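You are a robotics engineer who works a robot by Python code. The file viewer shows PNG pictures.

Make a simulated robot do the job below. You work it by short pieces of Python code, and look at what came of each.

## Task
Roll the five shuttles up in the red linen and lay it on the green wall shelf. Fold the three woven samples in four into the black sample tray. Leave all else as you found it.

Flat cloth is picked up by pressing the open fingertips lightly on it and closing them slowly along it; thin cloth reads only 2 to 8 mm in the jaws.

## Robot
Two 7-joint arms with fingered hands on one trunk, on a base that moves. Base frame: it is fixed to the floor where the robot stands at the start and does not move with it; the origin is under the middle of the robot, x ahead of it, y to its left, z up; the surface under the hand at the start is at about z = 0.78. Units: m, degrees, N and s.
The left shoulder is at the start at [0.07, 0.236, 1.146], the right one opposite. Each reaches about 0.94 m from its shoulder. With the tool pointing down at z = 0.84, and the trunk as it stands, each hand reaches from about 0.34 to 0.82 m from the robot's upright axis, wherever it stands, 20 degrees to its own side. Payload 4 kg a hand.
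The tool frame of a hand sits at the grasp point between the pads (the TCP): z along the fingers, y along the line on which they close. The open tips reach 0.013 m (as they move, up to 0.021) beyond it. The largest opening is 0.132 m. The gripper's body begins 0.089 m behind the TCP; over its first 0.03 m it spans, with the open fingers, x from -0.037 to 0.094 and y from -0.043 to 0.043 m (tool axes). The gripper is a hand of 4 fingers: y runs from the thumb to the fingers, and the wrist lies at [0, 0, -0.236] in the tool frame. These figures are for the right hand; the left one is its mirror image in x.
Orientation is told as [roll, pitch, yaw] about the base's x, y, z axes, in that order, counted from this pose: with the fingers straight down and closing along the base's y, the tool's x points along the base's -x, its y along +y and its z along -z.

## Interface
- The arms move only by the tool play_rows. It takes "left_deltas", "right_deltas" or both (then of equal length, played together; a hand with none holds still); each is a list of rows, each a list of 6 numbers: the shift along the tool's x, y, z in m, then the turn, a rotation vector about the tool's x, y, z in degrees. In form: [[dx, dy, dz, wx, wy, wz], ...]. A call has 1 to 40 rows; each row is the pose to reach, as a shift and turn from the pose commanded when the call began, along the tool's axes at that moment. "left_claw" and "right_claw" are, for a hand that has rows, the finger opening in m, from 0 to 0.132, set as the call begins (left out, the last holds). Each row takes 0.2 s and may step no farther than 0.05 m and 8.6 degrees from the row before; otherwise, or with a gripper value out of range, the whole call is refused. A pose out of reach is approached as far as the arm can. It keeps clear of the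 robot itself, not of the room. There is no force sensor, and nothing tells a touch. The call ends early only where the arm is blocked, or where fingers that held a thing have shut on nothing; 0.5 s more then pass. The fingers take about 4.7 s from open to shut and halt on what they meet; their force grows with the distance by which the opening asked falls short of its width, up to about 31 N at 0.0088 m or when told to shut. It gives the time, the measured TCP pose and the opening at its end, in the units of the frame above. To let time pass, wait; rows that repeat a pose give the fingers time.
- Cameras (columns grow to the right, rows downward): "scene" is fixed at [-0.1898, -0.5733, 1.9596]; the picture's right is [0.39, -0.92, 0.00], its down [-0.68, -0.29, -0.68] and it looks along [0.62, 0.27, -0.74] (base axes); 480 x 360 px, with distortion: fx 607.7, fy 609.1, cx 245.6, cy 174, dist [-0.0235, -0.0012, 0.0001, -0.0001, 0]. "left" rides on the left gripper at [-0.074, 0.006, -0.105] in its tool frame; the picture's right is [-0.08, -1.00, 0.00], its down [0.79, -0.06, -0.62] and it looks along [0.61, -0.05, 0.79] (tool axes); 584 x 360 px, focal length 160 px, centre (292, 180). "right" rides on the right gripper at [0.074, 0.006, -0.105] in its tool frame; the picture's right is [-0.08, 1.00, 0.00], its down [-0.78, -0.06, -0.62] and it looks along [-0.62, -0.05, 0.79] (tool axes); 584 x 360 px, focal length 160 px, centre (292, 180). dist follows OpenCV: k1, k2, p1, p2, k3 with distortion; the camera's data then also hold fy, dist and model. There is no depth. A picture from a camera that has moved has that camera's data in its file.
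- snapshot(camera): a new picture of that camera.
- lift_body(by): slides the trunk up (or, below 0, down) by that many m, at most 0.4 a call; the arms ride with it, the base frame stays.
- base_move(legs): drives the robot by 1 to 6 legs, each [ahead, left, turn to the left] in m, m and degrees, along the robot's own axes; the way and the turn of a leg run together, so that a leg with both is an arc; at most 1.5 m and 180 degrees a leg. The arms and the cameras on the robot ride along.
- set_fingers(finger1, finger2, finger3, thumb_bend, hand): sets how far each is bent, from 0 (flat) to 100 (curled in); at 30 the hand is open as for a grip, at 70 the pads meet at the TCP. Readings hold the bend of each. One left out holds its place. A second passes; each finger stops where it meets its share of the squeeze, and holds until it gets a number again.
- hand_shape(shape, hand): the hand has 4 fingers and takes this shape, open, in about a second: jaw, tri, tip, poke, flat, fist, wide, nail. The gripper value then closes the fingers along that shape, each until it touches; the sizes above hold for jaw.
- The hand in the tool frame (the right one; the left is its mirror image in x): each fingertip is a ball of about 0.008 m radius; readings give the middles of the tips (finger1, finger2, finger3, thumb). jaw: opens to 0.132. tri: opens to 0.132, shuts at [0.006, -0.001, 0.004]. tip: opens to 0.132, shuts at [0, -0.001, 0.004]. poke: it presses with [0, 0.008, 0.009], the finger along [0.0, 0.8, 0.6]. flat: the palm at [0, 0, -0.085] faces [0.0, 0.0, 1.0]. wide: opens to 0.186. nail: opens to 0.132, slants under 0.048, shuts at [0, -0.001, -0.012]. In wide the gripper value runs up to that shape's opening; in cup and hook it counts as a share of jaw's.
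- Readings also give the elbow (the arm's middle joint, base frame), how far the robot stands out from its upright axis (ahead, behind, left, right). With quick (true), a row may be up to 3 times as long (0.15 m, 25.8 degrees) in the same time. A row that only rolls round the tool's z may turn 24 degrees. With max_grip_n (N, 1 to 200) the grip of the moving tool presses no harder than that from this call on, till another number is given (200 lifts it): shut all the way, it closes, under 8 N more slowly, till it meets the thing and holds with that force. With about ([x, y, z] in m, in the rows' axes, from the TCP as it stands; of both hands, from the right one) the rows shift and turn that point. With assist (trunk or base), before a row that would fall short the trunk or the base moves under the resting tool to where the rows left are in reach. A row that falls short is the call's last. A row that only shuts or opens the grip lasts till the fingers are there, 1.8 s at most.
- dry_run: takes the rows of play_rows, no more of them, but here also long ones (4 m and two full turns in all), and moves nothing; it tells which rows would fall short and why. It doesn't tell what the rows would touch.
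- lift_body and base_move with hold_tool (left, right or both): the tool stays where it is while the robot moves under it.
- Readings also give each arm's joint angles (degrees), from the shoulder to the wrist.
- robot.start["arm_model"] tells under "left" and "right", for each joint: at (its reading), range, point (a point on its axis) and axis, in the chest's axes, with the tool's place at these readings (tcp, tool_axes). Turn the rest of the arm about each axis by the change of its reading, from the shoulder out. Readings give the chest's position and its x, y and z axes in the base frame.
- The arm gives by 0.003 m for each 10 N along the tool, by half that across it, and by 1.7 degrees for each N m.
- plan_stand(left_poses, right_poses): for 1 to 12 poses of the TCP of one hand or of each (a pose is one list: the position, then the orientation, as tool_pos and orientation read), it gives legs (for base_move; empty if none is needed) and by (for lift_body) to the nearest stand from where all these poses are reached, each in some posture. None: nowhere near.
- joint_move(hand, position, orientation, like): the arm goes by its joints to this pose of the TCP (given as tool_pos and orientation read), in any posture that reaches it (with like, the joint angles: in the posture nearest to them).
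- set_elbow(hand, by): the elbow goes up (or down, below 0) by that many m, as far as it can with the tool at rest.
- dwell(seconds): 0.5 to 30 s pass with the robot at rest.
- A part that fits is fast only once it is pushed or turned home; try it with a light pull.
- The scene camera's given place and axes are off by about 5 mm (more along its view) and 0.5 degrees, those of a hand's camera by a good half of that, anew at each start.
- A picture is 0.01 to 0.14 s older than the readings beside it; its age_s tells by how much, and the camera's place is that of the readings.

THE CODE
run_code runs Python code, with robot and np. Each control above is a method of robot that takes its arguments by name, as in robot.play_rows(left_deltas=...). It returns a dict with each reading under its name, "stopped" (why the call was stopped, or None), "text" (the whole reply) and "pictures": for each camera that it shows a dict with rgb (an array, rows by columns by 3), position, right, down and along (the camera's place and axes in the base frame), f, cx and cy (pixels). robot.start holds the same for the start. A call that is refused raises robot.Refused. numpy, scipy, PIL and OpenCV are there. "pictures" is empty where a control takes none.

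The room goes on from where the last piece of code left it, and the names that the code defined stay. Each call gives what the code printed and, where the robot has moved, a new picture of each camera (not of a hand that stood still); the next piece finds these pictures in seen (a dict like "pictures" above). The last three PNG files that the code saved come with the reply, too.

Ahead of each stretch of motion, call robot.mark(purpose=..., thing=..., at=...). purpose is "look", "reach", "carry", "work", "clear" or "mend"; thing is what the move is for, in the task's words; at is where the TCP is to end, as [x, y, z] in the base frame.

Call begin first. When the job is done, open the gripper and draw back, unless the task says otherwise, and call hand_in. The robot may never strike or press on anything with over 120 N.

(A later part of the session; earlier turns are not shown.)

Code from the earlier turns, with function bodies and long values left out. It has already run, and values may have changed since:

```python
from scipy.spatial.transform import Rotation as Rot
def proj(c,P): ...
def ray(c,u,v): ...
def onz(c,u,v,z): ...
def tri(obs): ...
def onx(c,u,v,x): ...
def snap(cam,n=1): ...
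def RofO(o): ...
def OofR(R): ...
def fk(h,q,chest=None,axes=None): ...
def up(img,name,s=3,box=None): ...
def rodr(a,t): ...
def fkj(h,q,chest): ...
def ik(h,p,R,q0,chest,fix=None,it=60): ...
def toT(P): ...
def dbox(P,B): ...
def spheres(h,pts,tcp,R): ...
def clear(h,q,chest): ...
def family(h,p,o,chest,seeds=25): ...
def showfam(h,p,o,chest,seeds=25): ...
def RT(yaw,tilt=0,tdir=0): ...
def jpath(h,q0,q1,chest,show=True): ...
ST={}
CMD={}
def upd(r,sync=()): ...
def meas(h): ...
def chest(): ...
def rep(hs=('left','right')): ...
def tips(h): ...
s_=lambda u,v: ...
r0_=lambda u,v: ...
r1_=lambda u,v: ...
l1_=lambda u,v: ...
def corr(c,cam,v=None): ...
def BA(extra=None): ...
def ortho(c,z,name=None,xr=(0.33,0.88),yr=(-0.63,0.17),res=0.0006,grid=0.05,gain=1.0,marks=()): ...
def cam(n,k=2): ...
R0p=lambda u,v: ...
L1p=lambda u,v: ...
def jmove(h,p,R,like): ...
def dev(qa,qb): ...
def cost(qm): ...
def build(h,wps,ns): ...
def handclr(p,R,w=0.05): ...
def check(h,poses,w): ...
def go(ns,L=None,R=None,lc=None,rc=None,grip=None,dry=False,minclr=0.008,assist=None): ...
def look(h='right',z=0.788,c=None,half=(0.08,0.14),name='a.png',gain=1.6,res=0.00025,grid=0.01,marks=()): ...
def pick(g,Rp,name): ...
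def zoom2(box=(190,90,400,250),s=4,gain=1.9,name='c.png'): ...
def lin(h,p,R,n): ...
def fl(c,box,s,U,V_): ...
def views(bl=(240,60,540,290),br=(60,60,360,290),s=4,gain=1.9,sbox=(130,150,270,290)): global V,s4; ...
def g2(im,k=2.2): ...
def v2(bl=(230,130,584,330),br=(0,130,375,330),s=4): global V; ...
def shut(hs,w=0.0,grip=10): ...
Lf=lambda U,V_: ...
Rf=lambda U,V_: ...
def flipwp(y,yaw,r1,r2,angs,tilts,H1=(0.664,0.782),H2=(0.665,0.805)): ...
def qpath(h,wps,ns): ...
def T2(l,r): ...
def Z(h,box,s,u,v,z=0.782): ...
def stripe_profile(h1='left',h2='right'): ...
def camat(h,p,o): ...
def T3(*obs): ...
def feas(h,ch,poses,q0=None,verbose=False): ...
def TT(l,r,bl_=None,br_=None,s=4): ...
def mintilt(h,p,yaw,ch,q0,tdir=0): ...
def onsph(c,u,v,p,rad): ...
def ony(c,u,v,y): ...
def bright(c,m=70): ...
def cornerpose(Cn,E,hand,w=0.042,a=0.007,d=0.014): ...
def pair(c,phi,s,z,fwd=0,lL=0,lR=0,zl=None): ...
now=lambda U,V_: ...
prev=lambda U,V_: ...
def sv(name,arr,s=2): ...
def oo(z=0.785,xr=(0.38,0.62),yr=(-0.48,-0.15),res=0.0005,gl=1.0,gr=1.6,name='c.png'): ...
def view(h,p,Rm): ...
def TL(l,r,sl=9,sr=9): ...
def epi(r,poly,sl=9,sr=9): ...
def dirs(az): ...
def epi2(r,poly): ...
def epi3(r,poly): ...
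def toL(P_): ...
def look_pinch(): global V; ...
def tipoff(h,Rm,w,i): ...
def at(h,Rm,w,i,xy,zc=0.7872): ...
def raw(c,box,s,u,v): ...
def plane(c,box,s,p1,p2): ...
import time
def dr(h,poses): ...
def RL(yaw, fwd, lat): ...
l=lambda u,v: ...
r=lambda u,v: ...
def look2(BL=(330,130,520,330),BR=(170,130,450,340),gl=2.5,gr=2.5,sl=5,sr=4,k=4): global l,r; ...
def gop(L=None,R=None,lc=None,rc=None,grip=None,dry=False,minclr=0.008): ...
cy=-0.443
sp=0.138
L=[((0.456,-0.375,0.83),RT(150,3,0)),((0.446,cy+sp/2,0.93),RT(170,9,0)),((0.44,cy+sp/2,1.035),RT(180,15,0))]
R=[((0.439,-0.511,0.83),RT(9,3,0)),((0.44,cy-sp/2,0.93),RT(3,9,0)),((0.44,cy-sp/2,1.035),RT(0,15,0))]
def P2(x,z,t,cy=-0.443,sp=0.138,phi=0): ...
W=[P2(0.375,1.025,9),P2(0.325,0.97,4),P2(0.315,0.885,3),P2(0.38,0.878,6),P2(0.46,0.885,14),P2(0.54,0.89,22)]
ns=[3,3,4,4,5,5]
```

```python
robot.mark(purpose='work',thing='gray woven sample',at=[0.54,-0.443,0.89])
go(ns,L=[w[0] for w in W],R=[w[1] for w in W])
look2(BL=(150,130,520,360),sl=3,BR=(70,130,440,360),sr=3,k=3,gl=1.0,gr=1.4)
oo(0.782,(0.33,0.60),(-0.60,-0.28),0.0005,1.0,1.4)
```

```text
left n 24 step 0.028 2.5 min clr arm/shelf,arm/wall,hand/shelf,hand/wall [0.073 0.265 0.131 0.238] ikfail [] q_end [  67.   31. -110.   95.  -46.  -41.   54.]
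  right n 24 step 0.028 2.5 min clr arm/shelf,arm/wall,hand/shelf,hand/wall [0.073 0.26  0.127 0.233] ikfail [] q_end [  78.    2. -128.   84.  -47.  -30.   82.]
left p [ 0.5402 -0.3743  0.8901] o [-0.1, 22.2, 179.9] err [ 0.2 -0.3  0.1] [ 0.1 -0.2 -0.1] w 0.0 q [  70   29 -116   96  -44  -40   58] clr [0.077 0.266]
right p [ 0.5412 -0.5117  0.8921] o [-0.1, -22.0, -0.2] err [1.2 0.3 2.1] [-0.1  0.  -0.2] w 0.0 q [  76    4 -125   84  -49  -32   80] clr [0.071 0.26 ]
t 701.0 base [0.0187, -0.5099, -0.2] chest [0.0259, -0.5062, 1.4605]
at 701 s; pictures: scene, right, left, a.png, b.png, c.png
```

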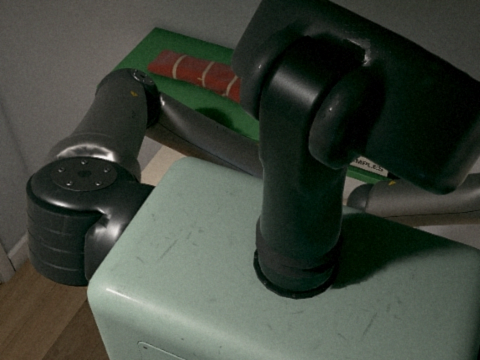

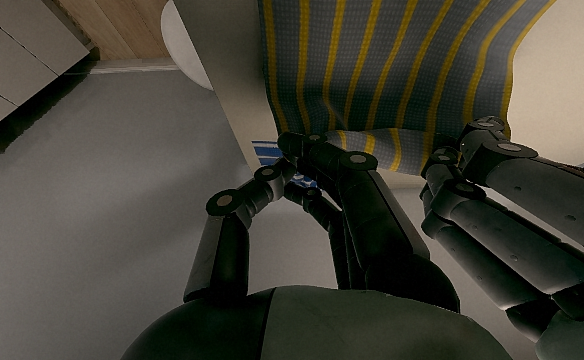

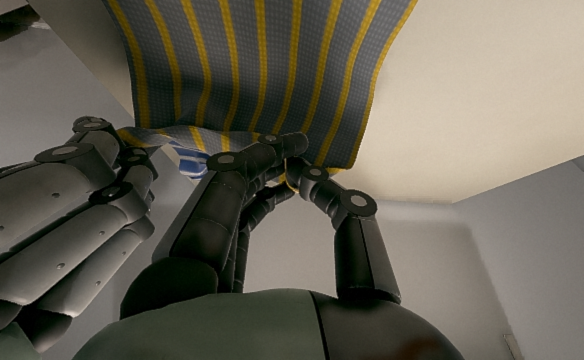

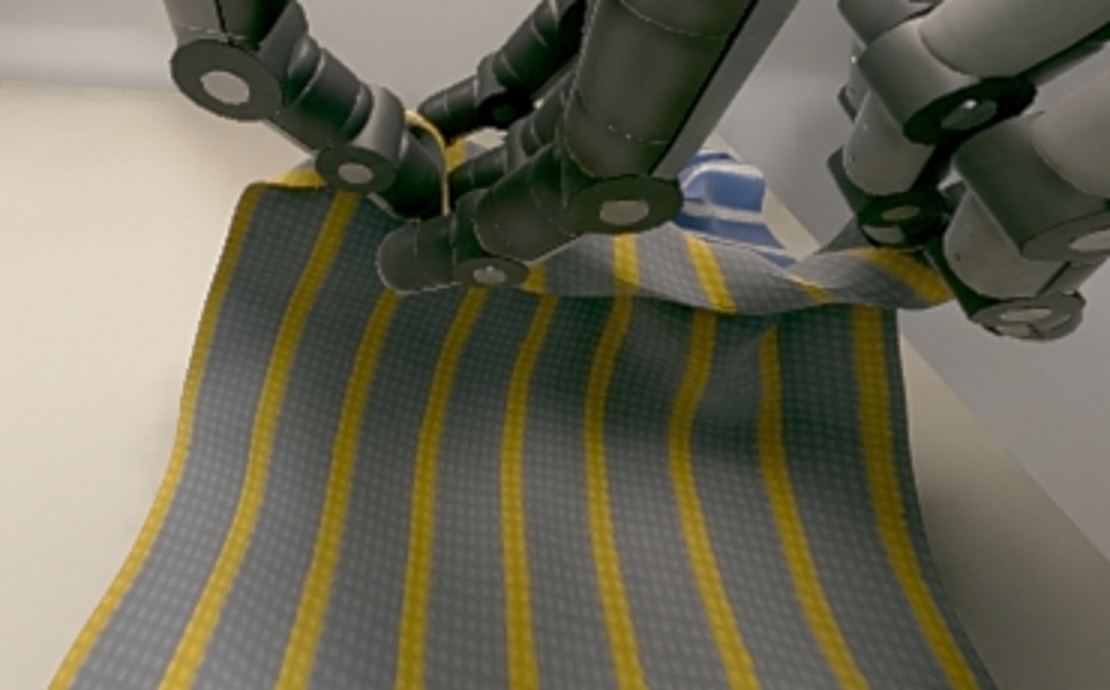

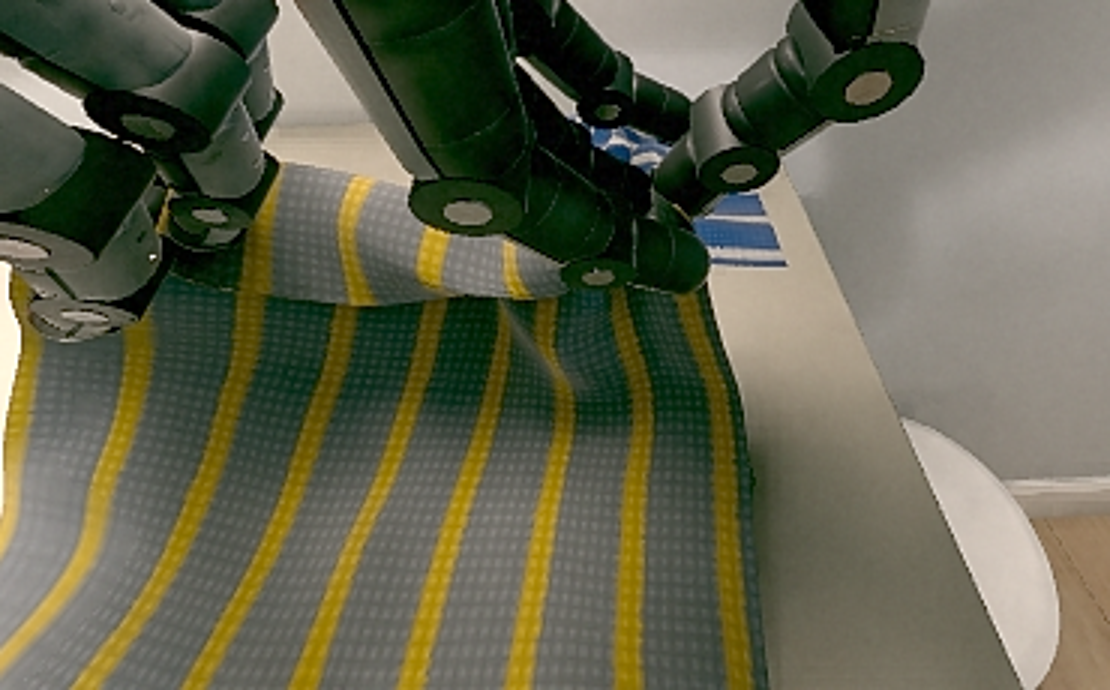

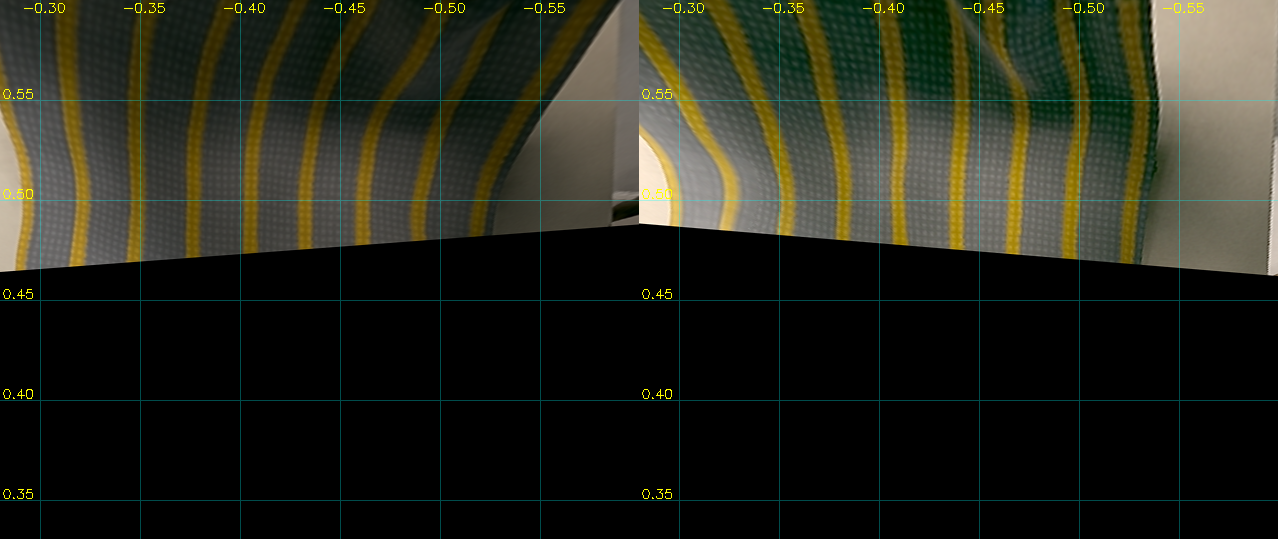

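```python
W=[P2(0.53,0.86,17,-0.432),P2(0.495,0.835,10,-0.418),P2(0.465,0.82,5,-0.412)]
go([3,3,3],L=[w[0] for w in W],R=[w[1] for w in W])
look2(BL=(150,130,520,360),sl=3,BR=(70,130,440,360),sr=3,k=3,gl=1.0,gr=1.4)
oo(0.782,(0.33,0.60),(-0.58,-0.26),0.0005,1.0,1.4)
```

```text
left n 9 step 0.017 2.5 min clr arm/shelf,arm/wall,hand/shelf,hand/wall [0.06  0.266 0.149 0.239] ikfail [] q_end [  65.   29. -117.   88.  -47.  -24.   55.]
  right n 9 step 0.017 2.5 min clr arm/shelf,arm/wall,hand/shelf,hand/wall [0.059 0.261 0.148 0.235] ikfail [] q_end [  67.   -3. -124.   69.  -51.  -16.   75.]
left p [ 0.4651 -0.3433  0.8208] o [-0.1, 5.2, 179.8] err [ 0.1 -0.3  0.8] [ 0.1 -0.2 -0.2] w 0.0 q [  65   29 -117   88  -46  -25   56] clr [0.073 0.313]
right p [ 0.4665 -0.4812  0.8217] o [-0.3, -5.1, -0.1] err [ 1.5 -0.2  1.7] [-0.3 -0.1 -0.1] w 0.0 q [  67   -3 -124   70  -51  -16   75] clr [0.072 0.31 ]
t 703.4 base [0.0187, -0.5099, -0.2] chest [0.0256, -0.5058, 1.4602]
at 703 s; pictures: scene, right, left, a.png, b.png, c.png
```

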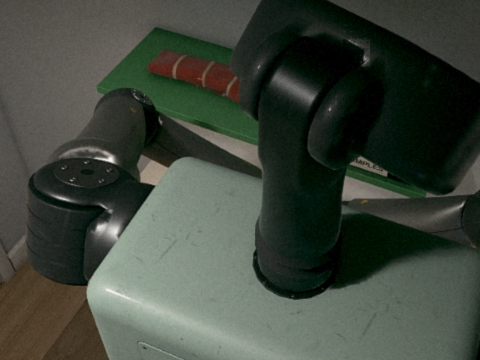

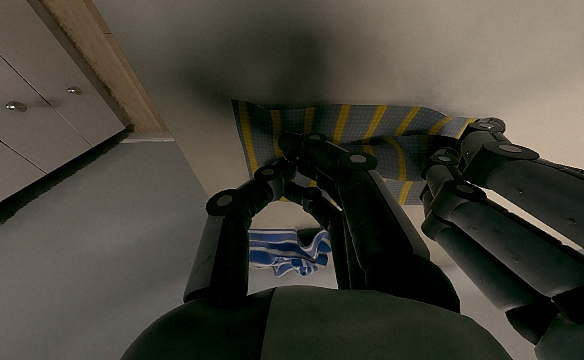

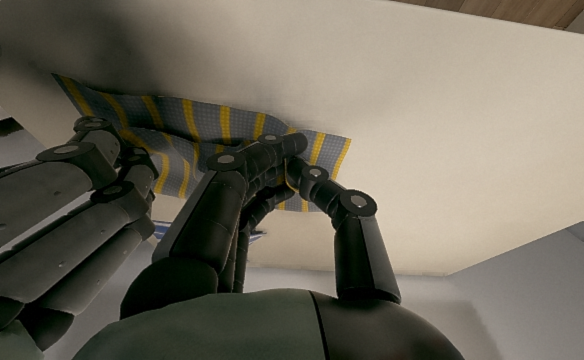

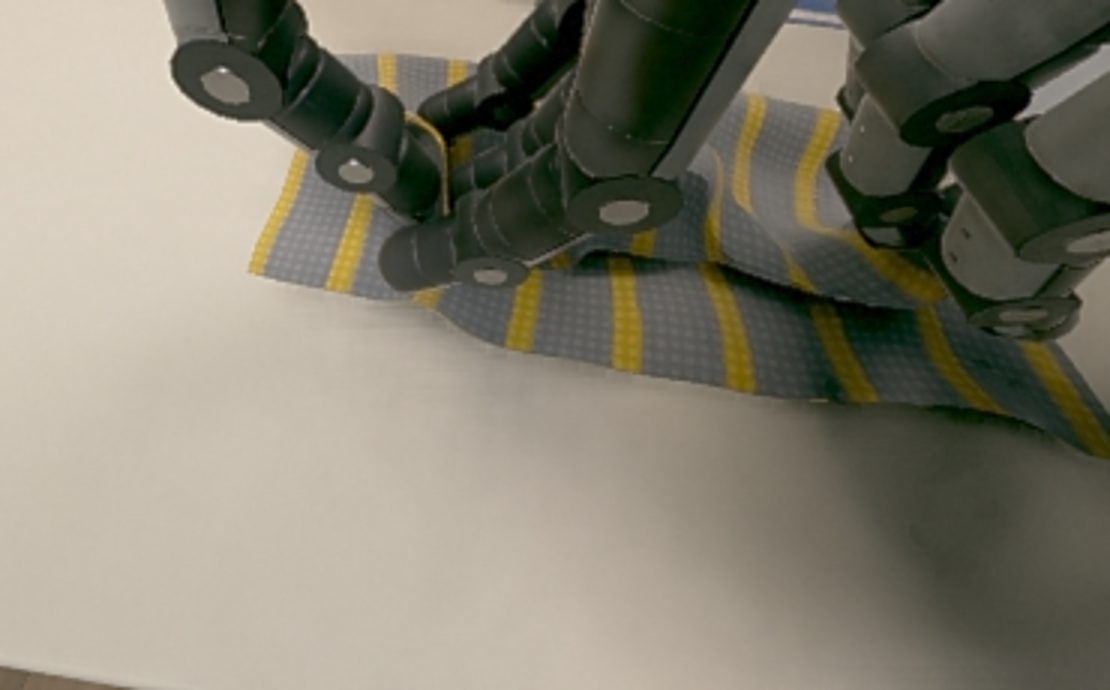

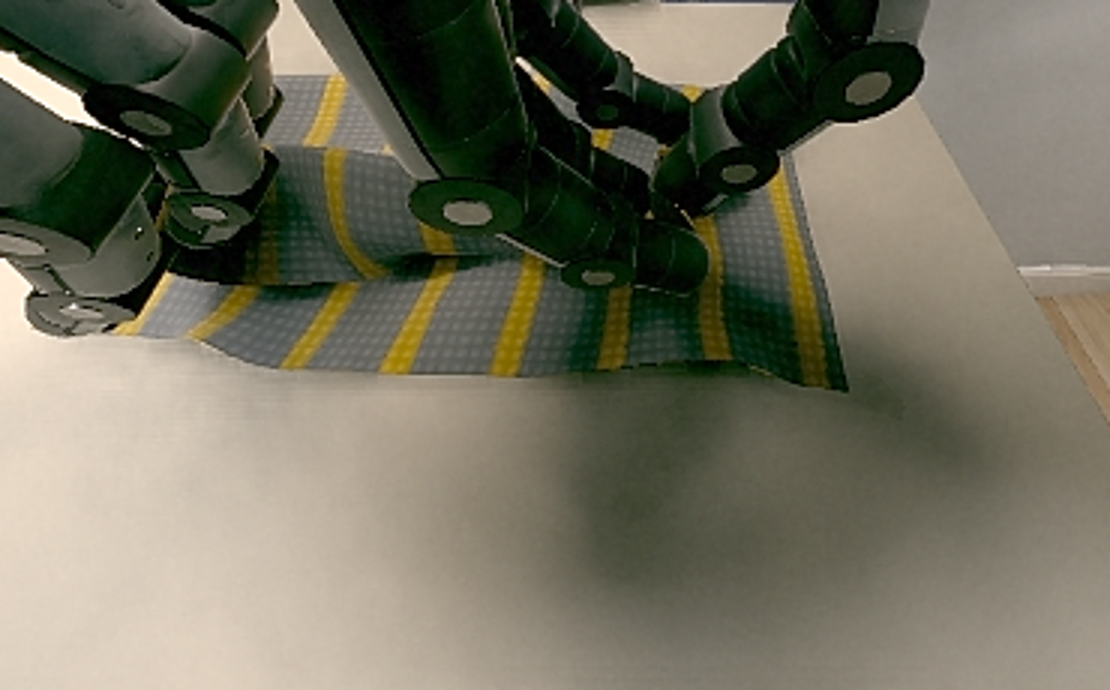

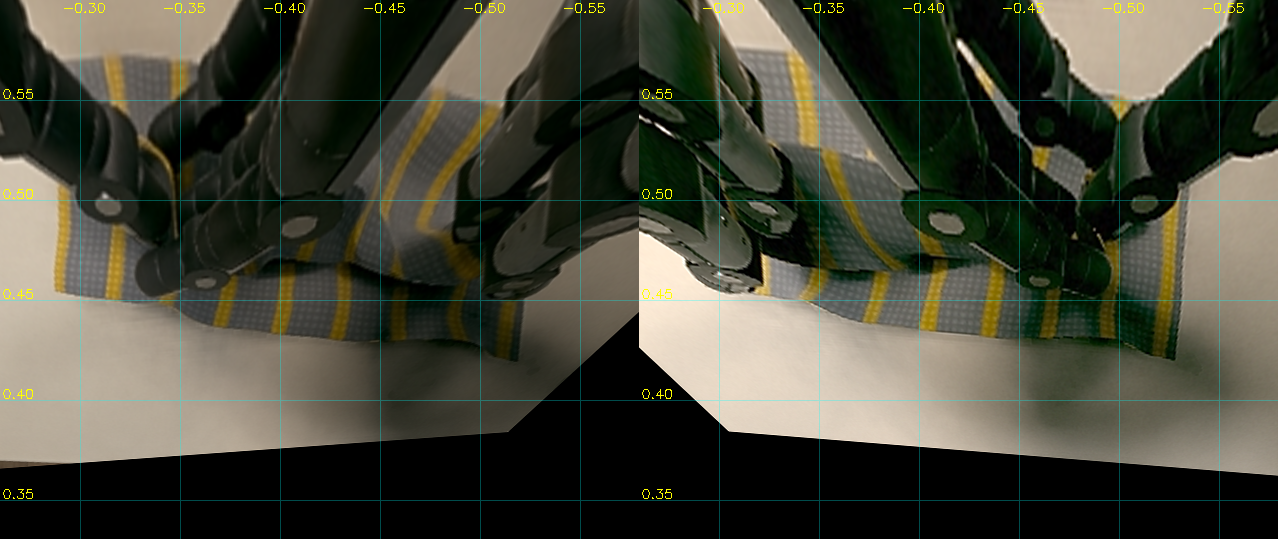

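```python
look2(BL=(220,190,380,270),sl=7,BR=(95,205,260,275),sr=7,k=6,gl=1.0,gr=1.2)
```

```text
at 703 s; pictures: a.png, b.png
```

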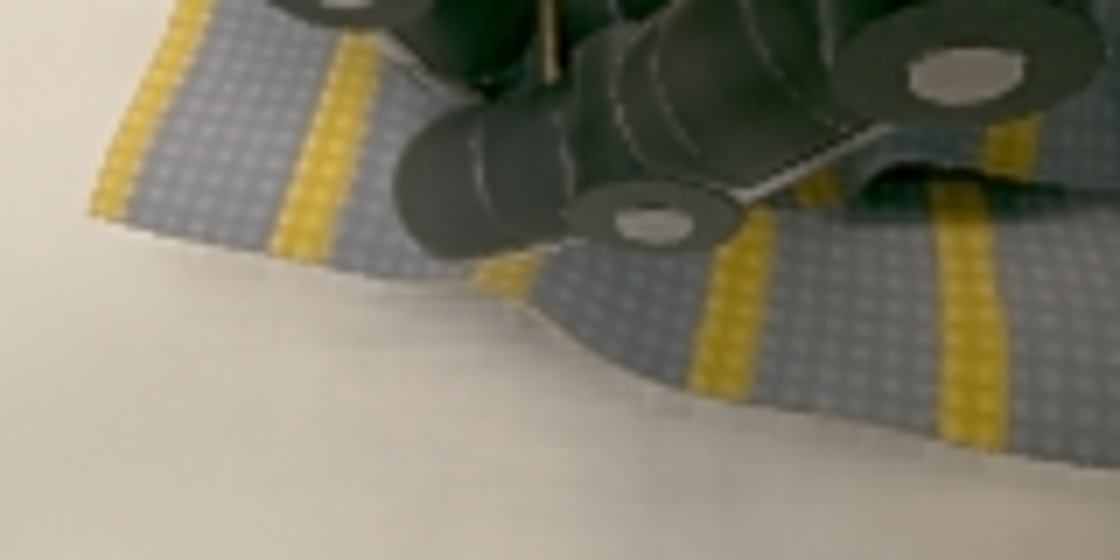

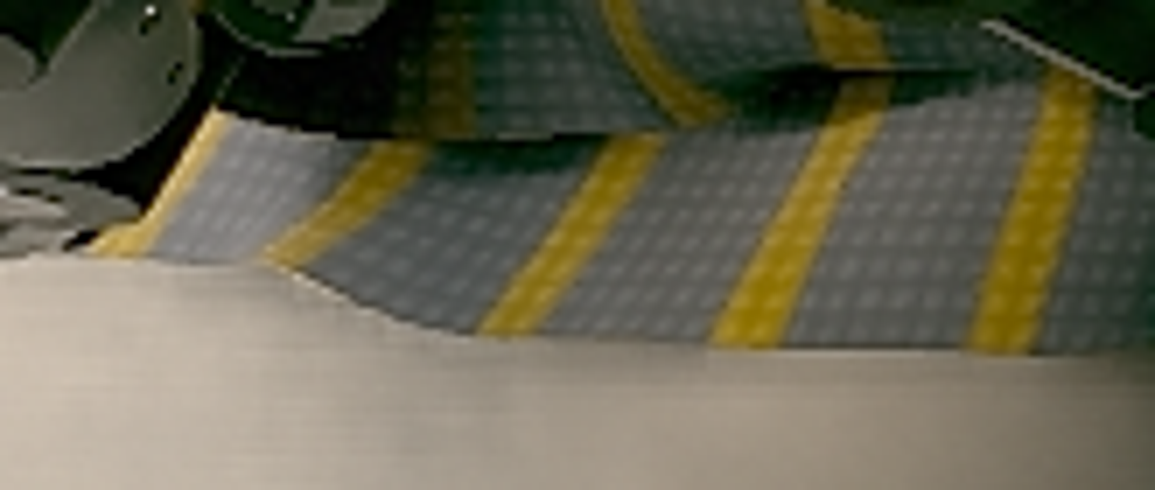

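```python
for a,b in [((298,260),(122,257)),((500,295),(275,262)),((720,395),(505,338)),((973,448),(747,347))]: print(T3(l(*a),r(*b)))
for z in (0.782,0.788,0.794): print(z,onz(*l(92,216),z).round(4))
```

```text
(array([ 0.4552, -0.3147,  0.7744]), array([0.001, 0.001]))
(array([ 0.4489, -0.343 ,  0.7822]), array([0.0012, 0.0012]))
(array([ 0.4401, -0.3711,  0.776 ]), array([0.0006, 0.0006]))
(array([ 0.4364, -0.4014,  0.7757]), array([0.0009, 0.0009]))
0.782 [ 0.4546 -0.288   0.782 ]
0.788 [ 0.4514 -0.2906  0.788 ]
0.794 [ 0.4483 -0.2933  0.794 ]
at 703 s; pictures: none, as the robot has not moved
```

```python
RLf=RT(174,1,0); RRf=RT(-6,1,0)
go([3,2],L=[((0.463,-0.341,0.803),RT(175,2,0)),((0.462,-0.340,0.7925),RLf)],R=[((0.446,-0.478,0.803),RT(-5,2,0)),((0.442,-0.477,0.792),RRf)])
robot.mark(purpose='clear',thing='gray woven sample',at=[0.44,-0.50,0.85])
def lin(h,p1,n,Rm=None,hold=0):
    p0,R0_=CMD[h]; Rm=R0_ if Rm is None else Rm
    dv=Rot.from_matrix(R0_.T@Rm).as_rotvec()
    return [(p0+(np.array(p1)-p0)*min(1,(i+1)/n),R0_@Rot.from_rotvec(dv*min(1,(i+1)/n)).as_matrix()) for i in range(n+hold)]
gop(L=lin('left',(0.4645,-0.317,0.7925),9),R=lin('right',(0.4395,-0.500,0.792),9),lc=0.046,rc=0.046)
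go([3],L=[((0.458,-0.31,0.855),RT(176,3,0))],R=[((0.436,-0.508,0.855),RT(-4,3,0))])
look2(BL=(150,130,520,360),sl=3,BR=(70,130,440,360),sr=3,k=3,gl=1.0,gr=1.4)
oo(0.783,(0.37,0.62),(-0.58,-0.26),0.0005,1.0,1.4)
```

```text
left n 5 step 0.007 2.6 min clr arm/shelf,arm/wall,hand/shelf,hand/wall [0.062 0.3   0.232 0.317] ikfail [] q_end [  63.   25. -119.   79.  -46.  -18.   47.]
  right n 5 step 0.011 2.6 min clr arm/shelf,arm/wall,hand/shelf,hand/wall [0.073 0.313 0.232 0.316] ikfail [] q_end [  62.   -4. -123.   63.  -51.  -13.   78.]
left p [ 0.4633 -0.3415  0.7966] o [-0.3, 1.2, 173.8] err [ 1.3 -1.5  4.1] [ 0.2 -0.2 -0.2] w 0.0 q [  63   26 -118   80  -46  -18   48] clr [0.063 0.301]
right p [ 0.4439 -0.4756  0.7983] o [0.2, -1.3, -6.2] err [1.9 1.4 6.3] [ 0.1 -0.3 -0.2] w 0.0 q [  63   -4 -122   64  -51  -14   78] clr [0.078 0.317]
t 704.7 base [0.0187, -0.5099, -0.2] chest [0.0236, -0.5067, 1.4607]
  left n 9 step 0.003 0.0 min clr arm/shelf,arm/wall,hand/shelf,hand/wall [0.062 0.3   0.254 0.316] ikfail [] q_end [  63.   28. -119.   79.  -45.  -17.   45.]
  right n 9 step 0.003 0.0 min clr arm/shelf,arm/wall,hand/shelf,hand/wall [0.079 0.317 0.26  0.333] ikfail [] q_end [  63.   -0. -123.   67.  -50.  -14.   77.]
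left p [ 0.4642 -0.3191  0.795 ] o [0.0, 1.0, 173.8] err [-0.3 -2.1  2.5] [-0.1  0.  -0.2] w 0.0432 q [  64   28 -120   81  -44  -17   46] clr [0.063 0.302]
right p [ 0.4411 -0.498   0.7962] o [0.5, -1.2, -6.0] err [1.6 2.  4.2] [ 0.4 -0.2  0. ] w 0.0454 q [  63    0 -122   68  -50  -15   77] clr [0.079 0.317]
t 707.0 base [0.0187, -0.5099, -0.2] chest [0.0242, -0.5063, 1.4599]
  left n 3 step 0.030 1.4 min clr arm/shelf,arm/wall,hand/shelf,hand/wall [0.063 0.303 0.199 0.318] ikfail [] q_end [  70.   35. -118.   94.  -49.  -21.   52.]
  right n 3 step 0.031 1.4 min clr arm/shelf,arm/wall,hand/shelf,hand/wall [0.078 0.318 0.207 0.336] ikfail [] q_end [  70.    5. -120.   83.  -56.  -19.   83.]
left p [ 0.4583 -0.3104  0.8558] o [-0.2, 2.9, 175.8] err [ 0.3 -0.4  0.8] [-0.   0.1 -0.2] w 0.0464 q [  70   35 -118   95  -50  -22   52] clr [0.075 0.312]
right p [ 0.4366 -0.5084  0.8563] o [0.0, -3.1, -4.2] err [ 0.6 -0.4  1.3] [-0.2 -0.1 -0.2] w 0.0449 q [  70    4 -120   84  -56  -20   83] clr [0.088 0.325]
t 708.7 base [0.0186, -0.5099, -0.2] chest [0.0255, -0.5062, 1.4608]
at 709 s; pictures: scene, right, left, a.png, b.png, c.png
```

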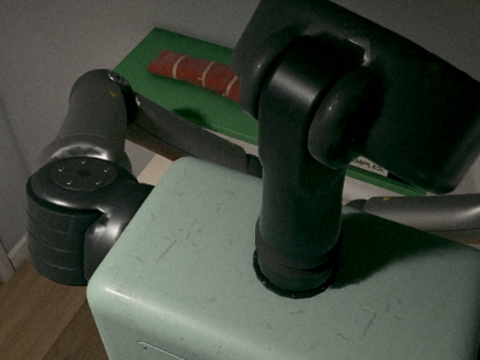

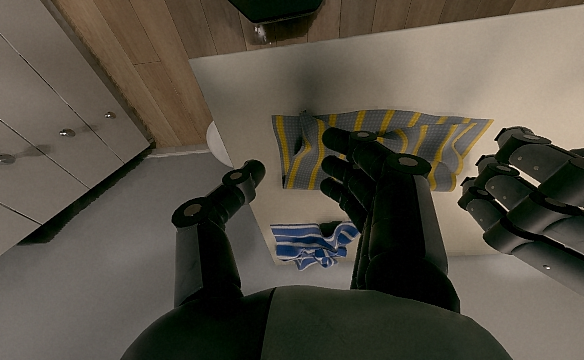

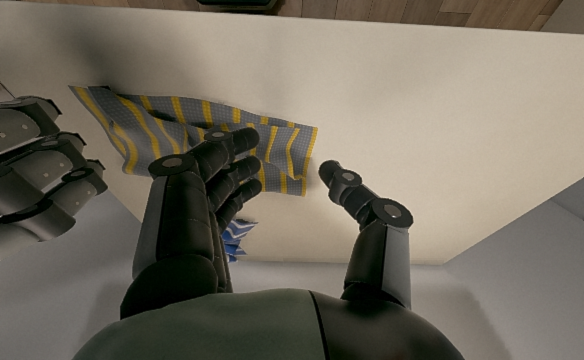

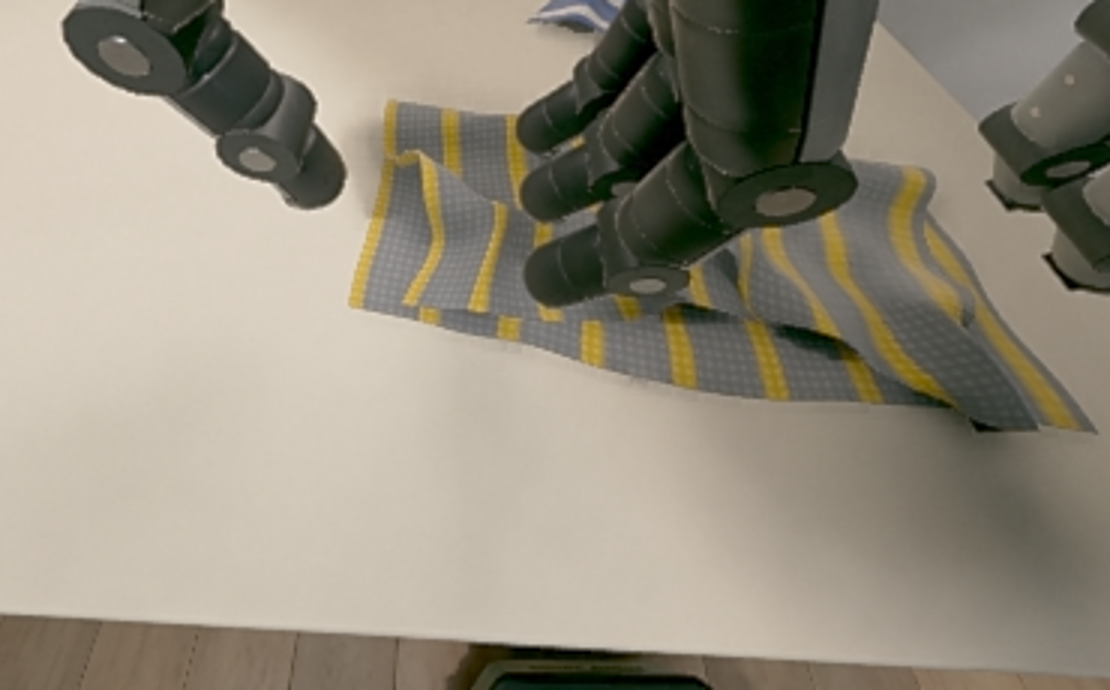

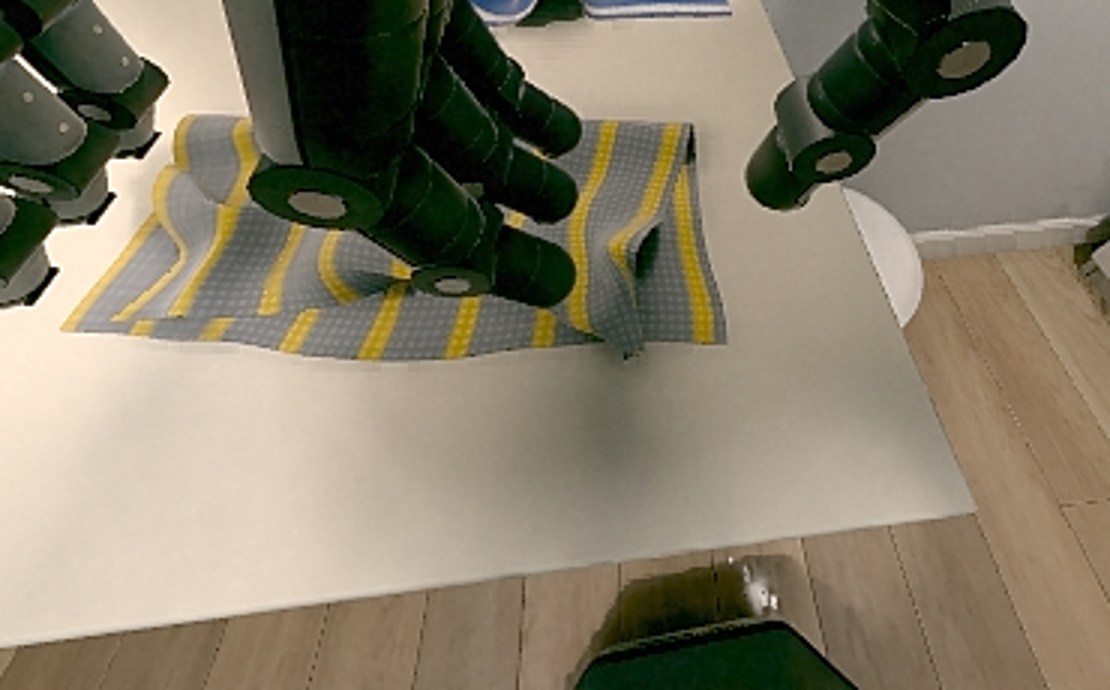

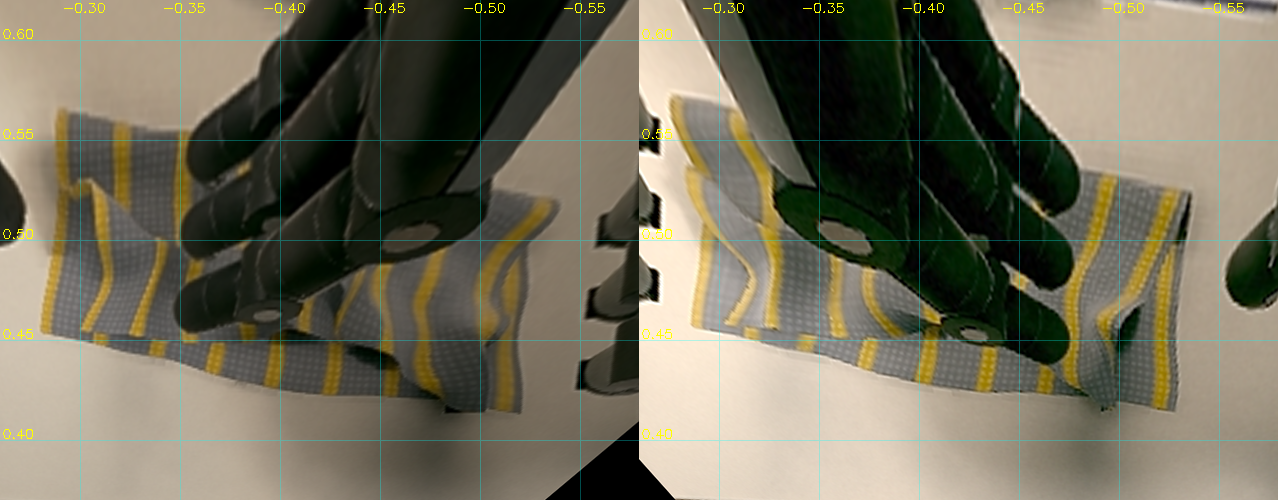

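```python
zs=0.7932
L=[((0.468,-0.385,0.845),RT(178,2,0)),((0.474,-0.436,0.812),RT(179,1,0)),((0.474,-0.439,zs),RT(179,1,0)),((0.479,-0.495,zs),RT(179,1,0)),((0.484,-0.549,zs),RT(179,1,0))]
R=[((0.45,-0.585,0.885),RT(2,14,70)),((0.465,-0.65,0.925),RT(8,28,82)),((0.475,-0.68,0.945),RT(12,38,85)),((0.482,-0.70,0.958),RT(16,47,86)),((0.485,-0.705,0.96),RT(18,50,86))]
ns=[3,3,3,4,4]
if go(ns,L=L,R=R,dry=True):
    robot.mark(purpose='work',thing='gray woven sample',at=[0.484,-0.549,zs])
    go(ns,L=L,R=R,rc=0.066)
    look2(BL=(150,130,560,360),sl=2.7,BR=(200,170,400,330),sr=5,k=3,gl=1.3,gr=1.4)
    oo(0.783,(0.37,0.62),(-0.68,-0.36),0.0005,1.2,1.4)
```

```text
left n 17 step 0.032 1.0 min clr arm/shelf,arm/wall,hand/shelf,hand/wall [0.037 0.274 0.2   0.29 ] ikfail [] q_end [  58.   -7. -114.   49.  -55.  -13.   58.]
  right n 17 step 0.034 5.9 min clr arm/shelf,arm/wall,hand/shelf,hand/wall [0.084 0.277 0.134 0.272] ikfail [] q_end [  76.   57. -128.   92.   -8.   30.   22.]
  left n 17 step 0.032 1.0 min clr arm/shelf,arm/wall,hand/shelf,hand/wall [0.037 0.274 0.2   0.29 ] ikfail [] q_end [  58.   -7. -114.   49.  -55.  -13.   58.]
  right n 17 step 0.034 5.9 min clr arm/shelf,arm/wall,hand/shelf,hand/wall [0.084 0.277 0.134 0.269] ikfail [] q_end [  76.   57. -128.   92.   -8.   30.   22.]
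left p [ 0.4846 -0.5515  0.7955] o [0.1, 1.0, 178.8] err [ 0.6 -2.5  2.3] [-0.1  0.  -0.2] w 0.0455 q [  58   -6 -112   50  -55  -14   57] clr [0.035 0.273]
right p [ 0.4848 -0.7057  0.962 ] o [47.8, -16.8, 10.1] err [-0.2 -0.7  2. ] [-0.  -0.1 -0.5] w 0.0655 q [  73   59 -122   93  -12   29   20] clr [0.171 0.278]
t 713.2 base [0.0187, -0.5099, -0.2] chest [0.0248, -0.5097, 1.4603]
at 713 s; pictures: scene, right, left, a.png, b.png, c.png
```

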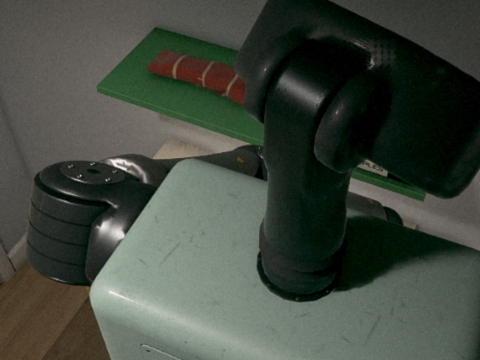

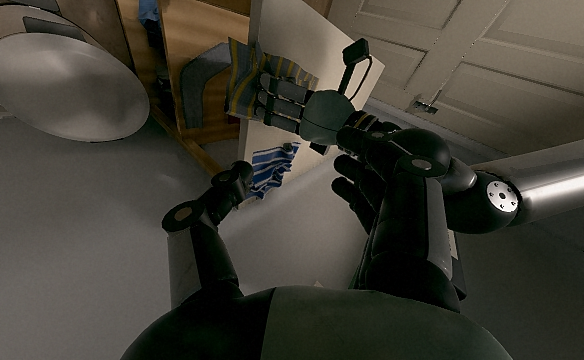

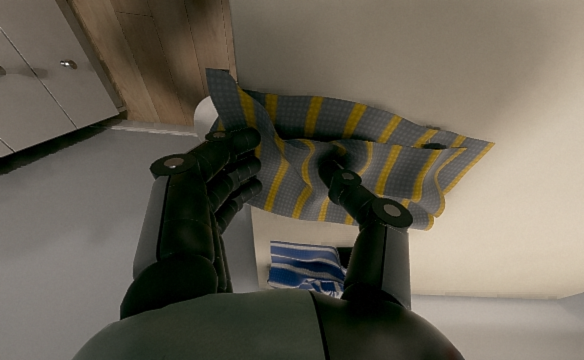

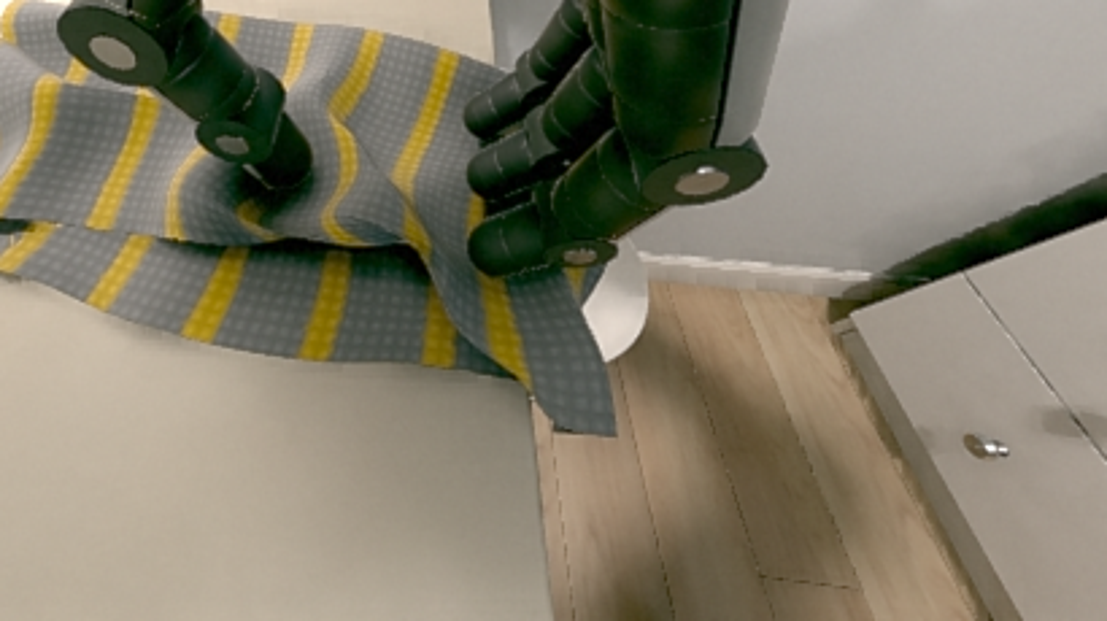

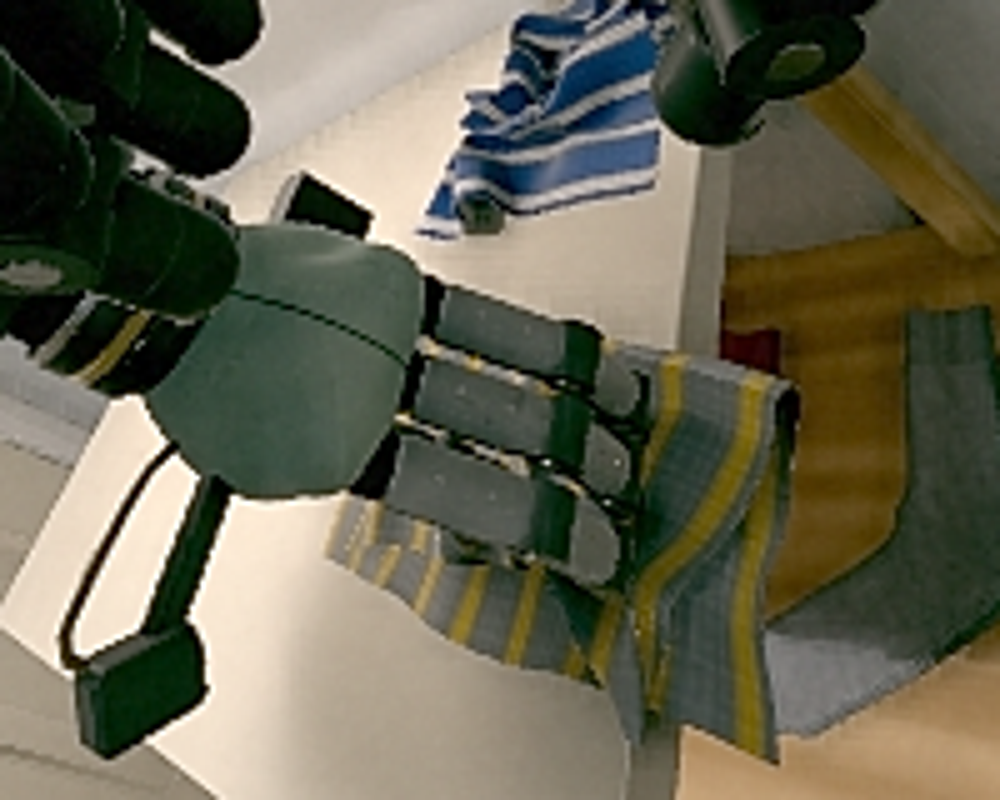

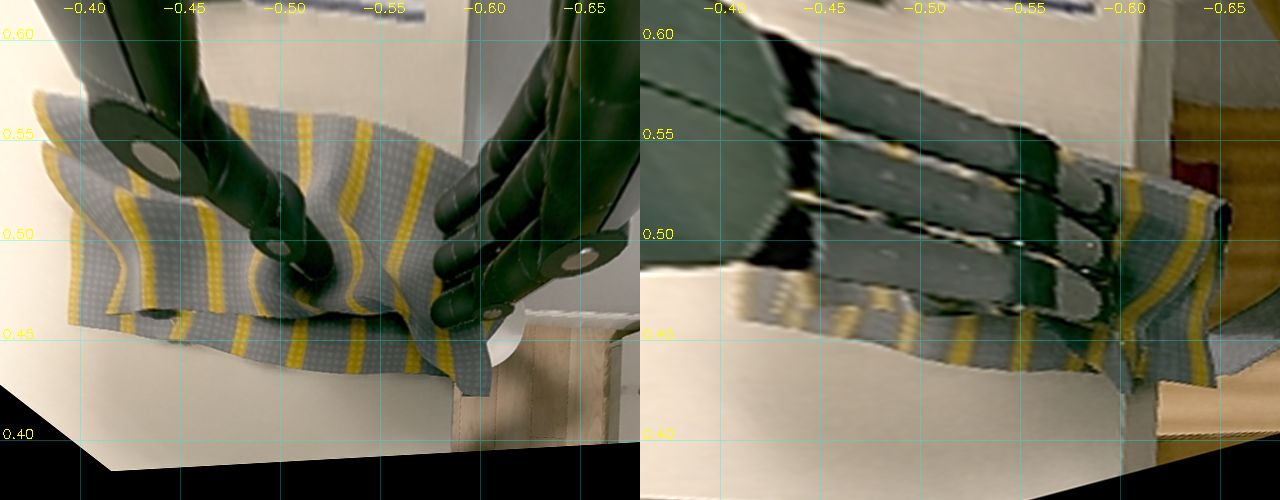

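```python
robot.mark(purpose='clear',thing='gray woven sample',at=[0.45,-0.37,1.03])
go([2,4,5],L=[((0.482,-0.545,0.825),RT(178,2,0)),((0.468,-0.47,0.93),RT(160,9,-20)),((0.45,-0.37,1.03),RT(130,18,-45))])
robot.mark(purpose='reach',thing='gray woven sample',at=[0.485,-0.705,0.825])
upd(robot.lift_body(by=-0.135),sync=('left','right')); rep()
look2(BL=(170,130,430,330),sl=4,BR=(150,170,400,340),sr=4.4,k=3,gl=1.3,gr=1.8)
```

```text
left n 11 step 0.038 8.2 min clr arm/shelf,arm/wall,hand/shelf,hand/wall [0.035 0.274 0.089 0.291] ikfail [] q_end [  87.   47. -115.  125.  -52.  -25.   20.]
left p [ 0.4501 -0.3705  1.0302] o [-1.9, 17.7, 129.7] err [ 0.1 -0.5  0.2] [ 0.3 -0.1  0. ] w 0.0463 q [  89   46 -117  126  -51  -26   21] clr [0.104 0.344]
t 716.6 base [0.0187, -0.5099, -0.2] chest [0.025, -0.5083, 1.4605]
left p [ 0.4497 -0.3706  0.8958] o [-1.9, 17.7, 129.7] err [0. 0. 0.] [0. 0. 0.] w 0.0463 q [  89   46 -117  126  -50  -26   20] clr [0.134 0.344]
right p [ 0.4849 -0.7052  0.8281] o [47.7, -16.8, 10.1] err [0. 0. 0.] [0. 0. 0.] w 0.0655 q [  74   58 -123   93  -11   29   20] clr [0.257 0.278]
t 719.0 base [0.0187, -0.5099, -0.2] chest [0.0243, -0.5082, 1.3274]
at 719 s; pictures: scene, right, left, a.png, b.png
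```

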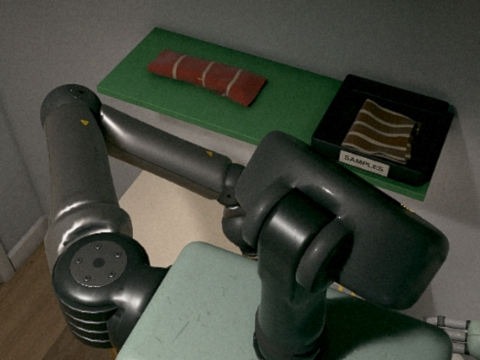

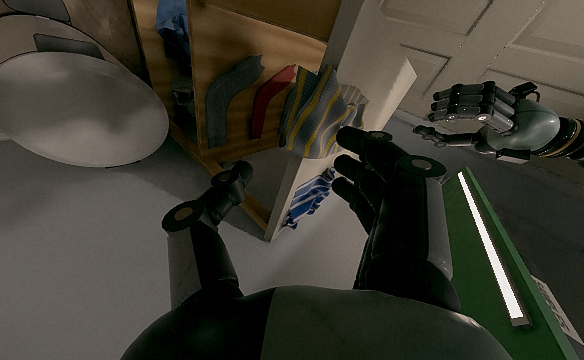

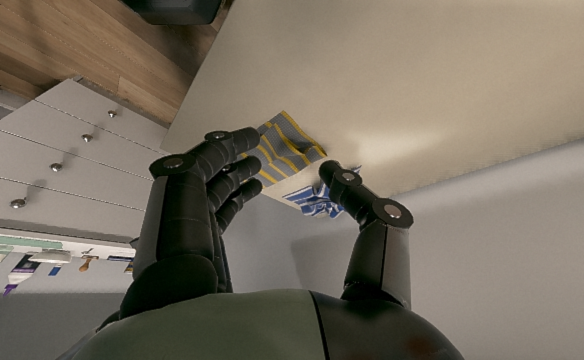

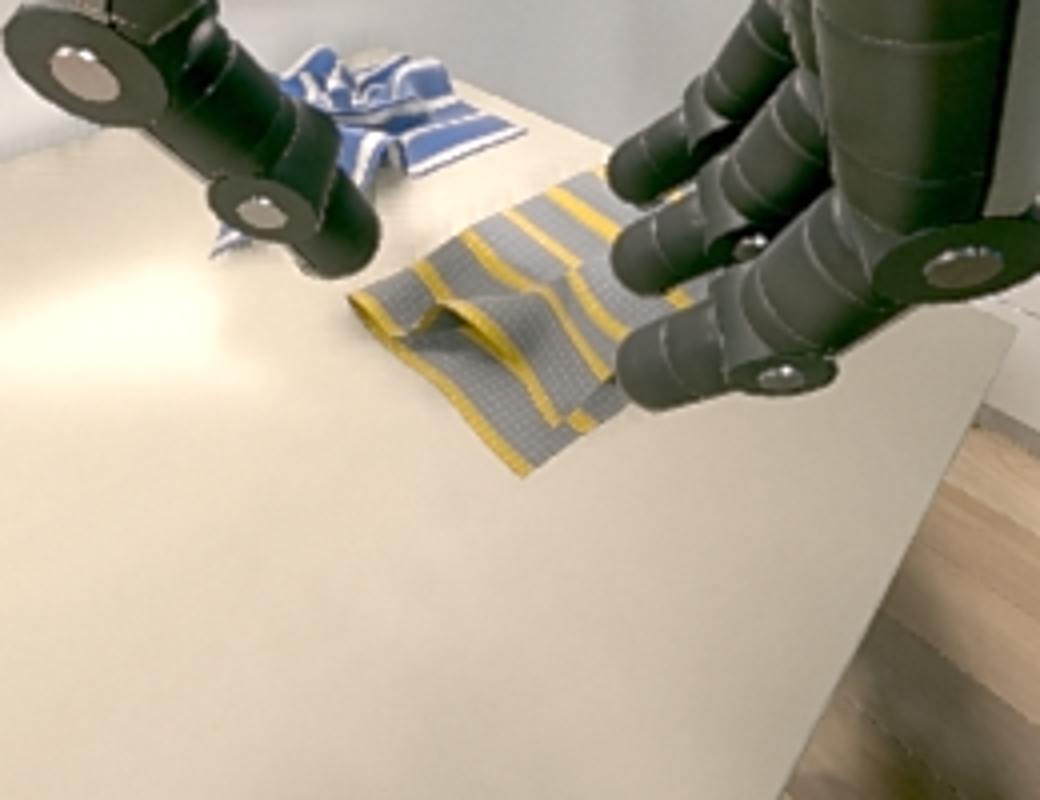

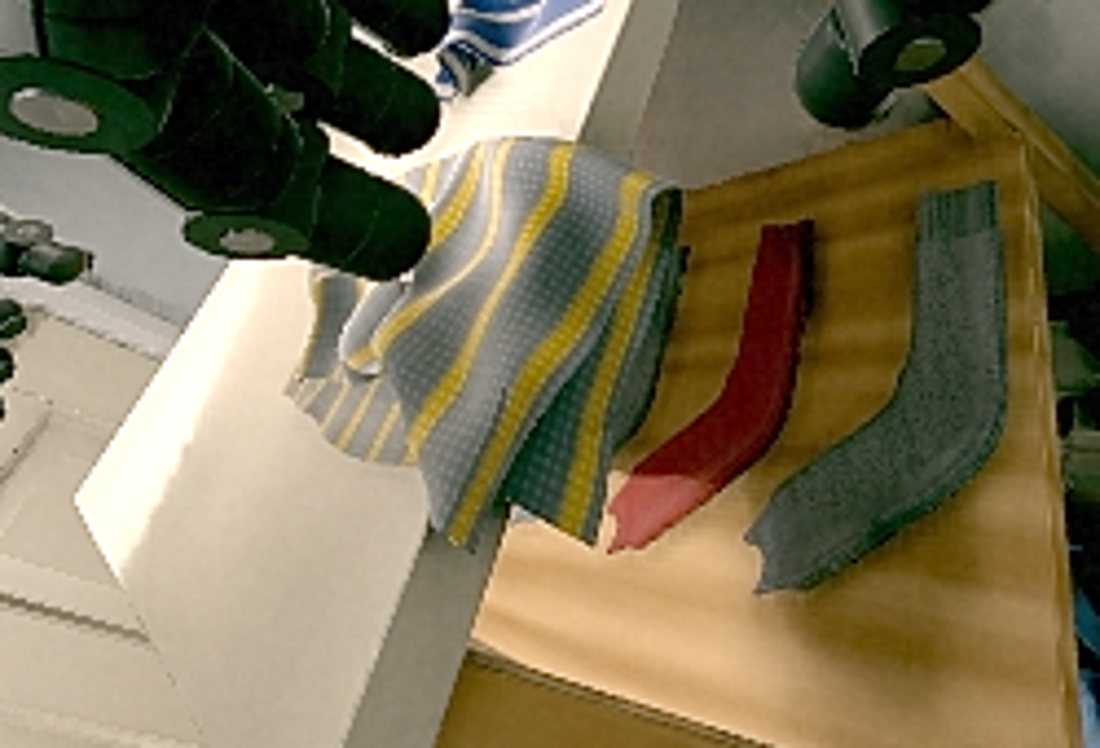

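```python
cprev=view('right',(0.4848,-0.7057,0.962),meas('right')[1])
rp=lambda u,v: fl(cprev,(200,170,400,330),5,u,v)
print('low near',T3(rp(778,762),r(595,545)),'far',T3(rp(793,388),r(680,188)))
print('table edge',[ony(*r(u,v),-0.598).round(3) for u,v in [(425,520),(505,510),(575,140)]])
for y in (-0.605,-0.615,-0.625): print(y,'top corner',ony(*r(472,548),y).round(3),'top mid',ony(*r(560,375),y).round(3),ony(*r(620,290),y).round(3),'low mid',ony(*r(625,370),y).round(3))
```

```text
low near (array([ 0.4291, -0.6233,  0.7446]), array([0.0008, 0.0008])) far (array([ 0.5317, -0.6312,  0.7496]), array([0.0028, 0.0028]))
table edge [array([ 0.422, -0.598,  0.78 ]), array([ 0.431, -0.598,  0.758]), array([ 0.543, -0.598,  0.777])]
-0.605 top corner [ 0.42  -0.605  0.768] top mid [ 0.466 -0.605  0.758] [ 0.499 -0.605  0.745] low mid [ 0.477 -0.605  0.735]
-0.615 top corner [ 0.419 -0.615  0.774] top mid [ 0.463 -0.615  0.764] [ 0.494 -0.615  0.752] low mid [ 0.473 -0.615  0.743]
-0.625 top corner [ 0.419 -0.625  0.779] top mid [ 0.46  -0.625  0.77 ] [ 0.489 -0.625  0.759] low mid [ 0.47  -0.625  0.75 ]
at 719 s; pictures: none, as the robot has not moved
```

```python
gx=0.481; RG=RT(0,88,88)
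R=[((gx,-0.675,0.772),RG),((gx,-0.642,0.766),RG),((gx,-0.607,0.768),RG)]
ns=[7,2,3]
if go(ns,R=R,dry=True):
    robot.mark(purpose='reach',thing='gray woven sample',at=[gx,-0.607,0.768])
    go(ns,R=R)
    look2(BL=(170,130,430,330),sl=4,BR=(170,110,420,300),sr=4.4,k=3,gl=1.3,gr=2.2)
```

```text
right n 12 step 0.018 9.1 min clr arm/shelf,arm/wall,hand/shelf,hand/wall [0.267 0.275 0.254 0.27 ] ikfail [] q_end [ 35.  31. -93.  45.  11.  73.  42.]
at 719 s; pictures: scene
```

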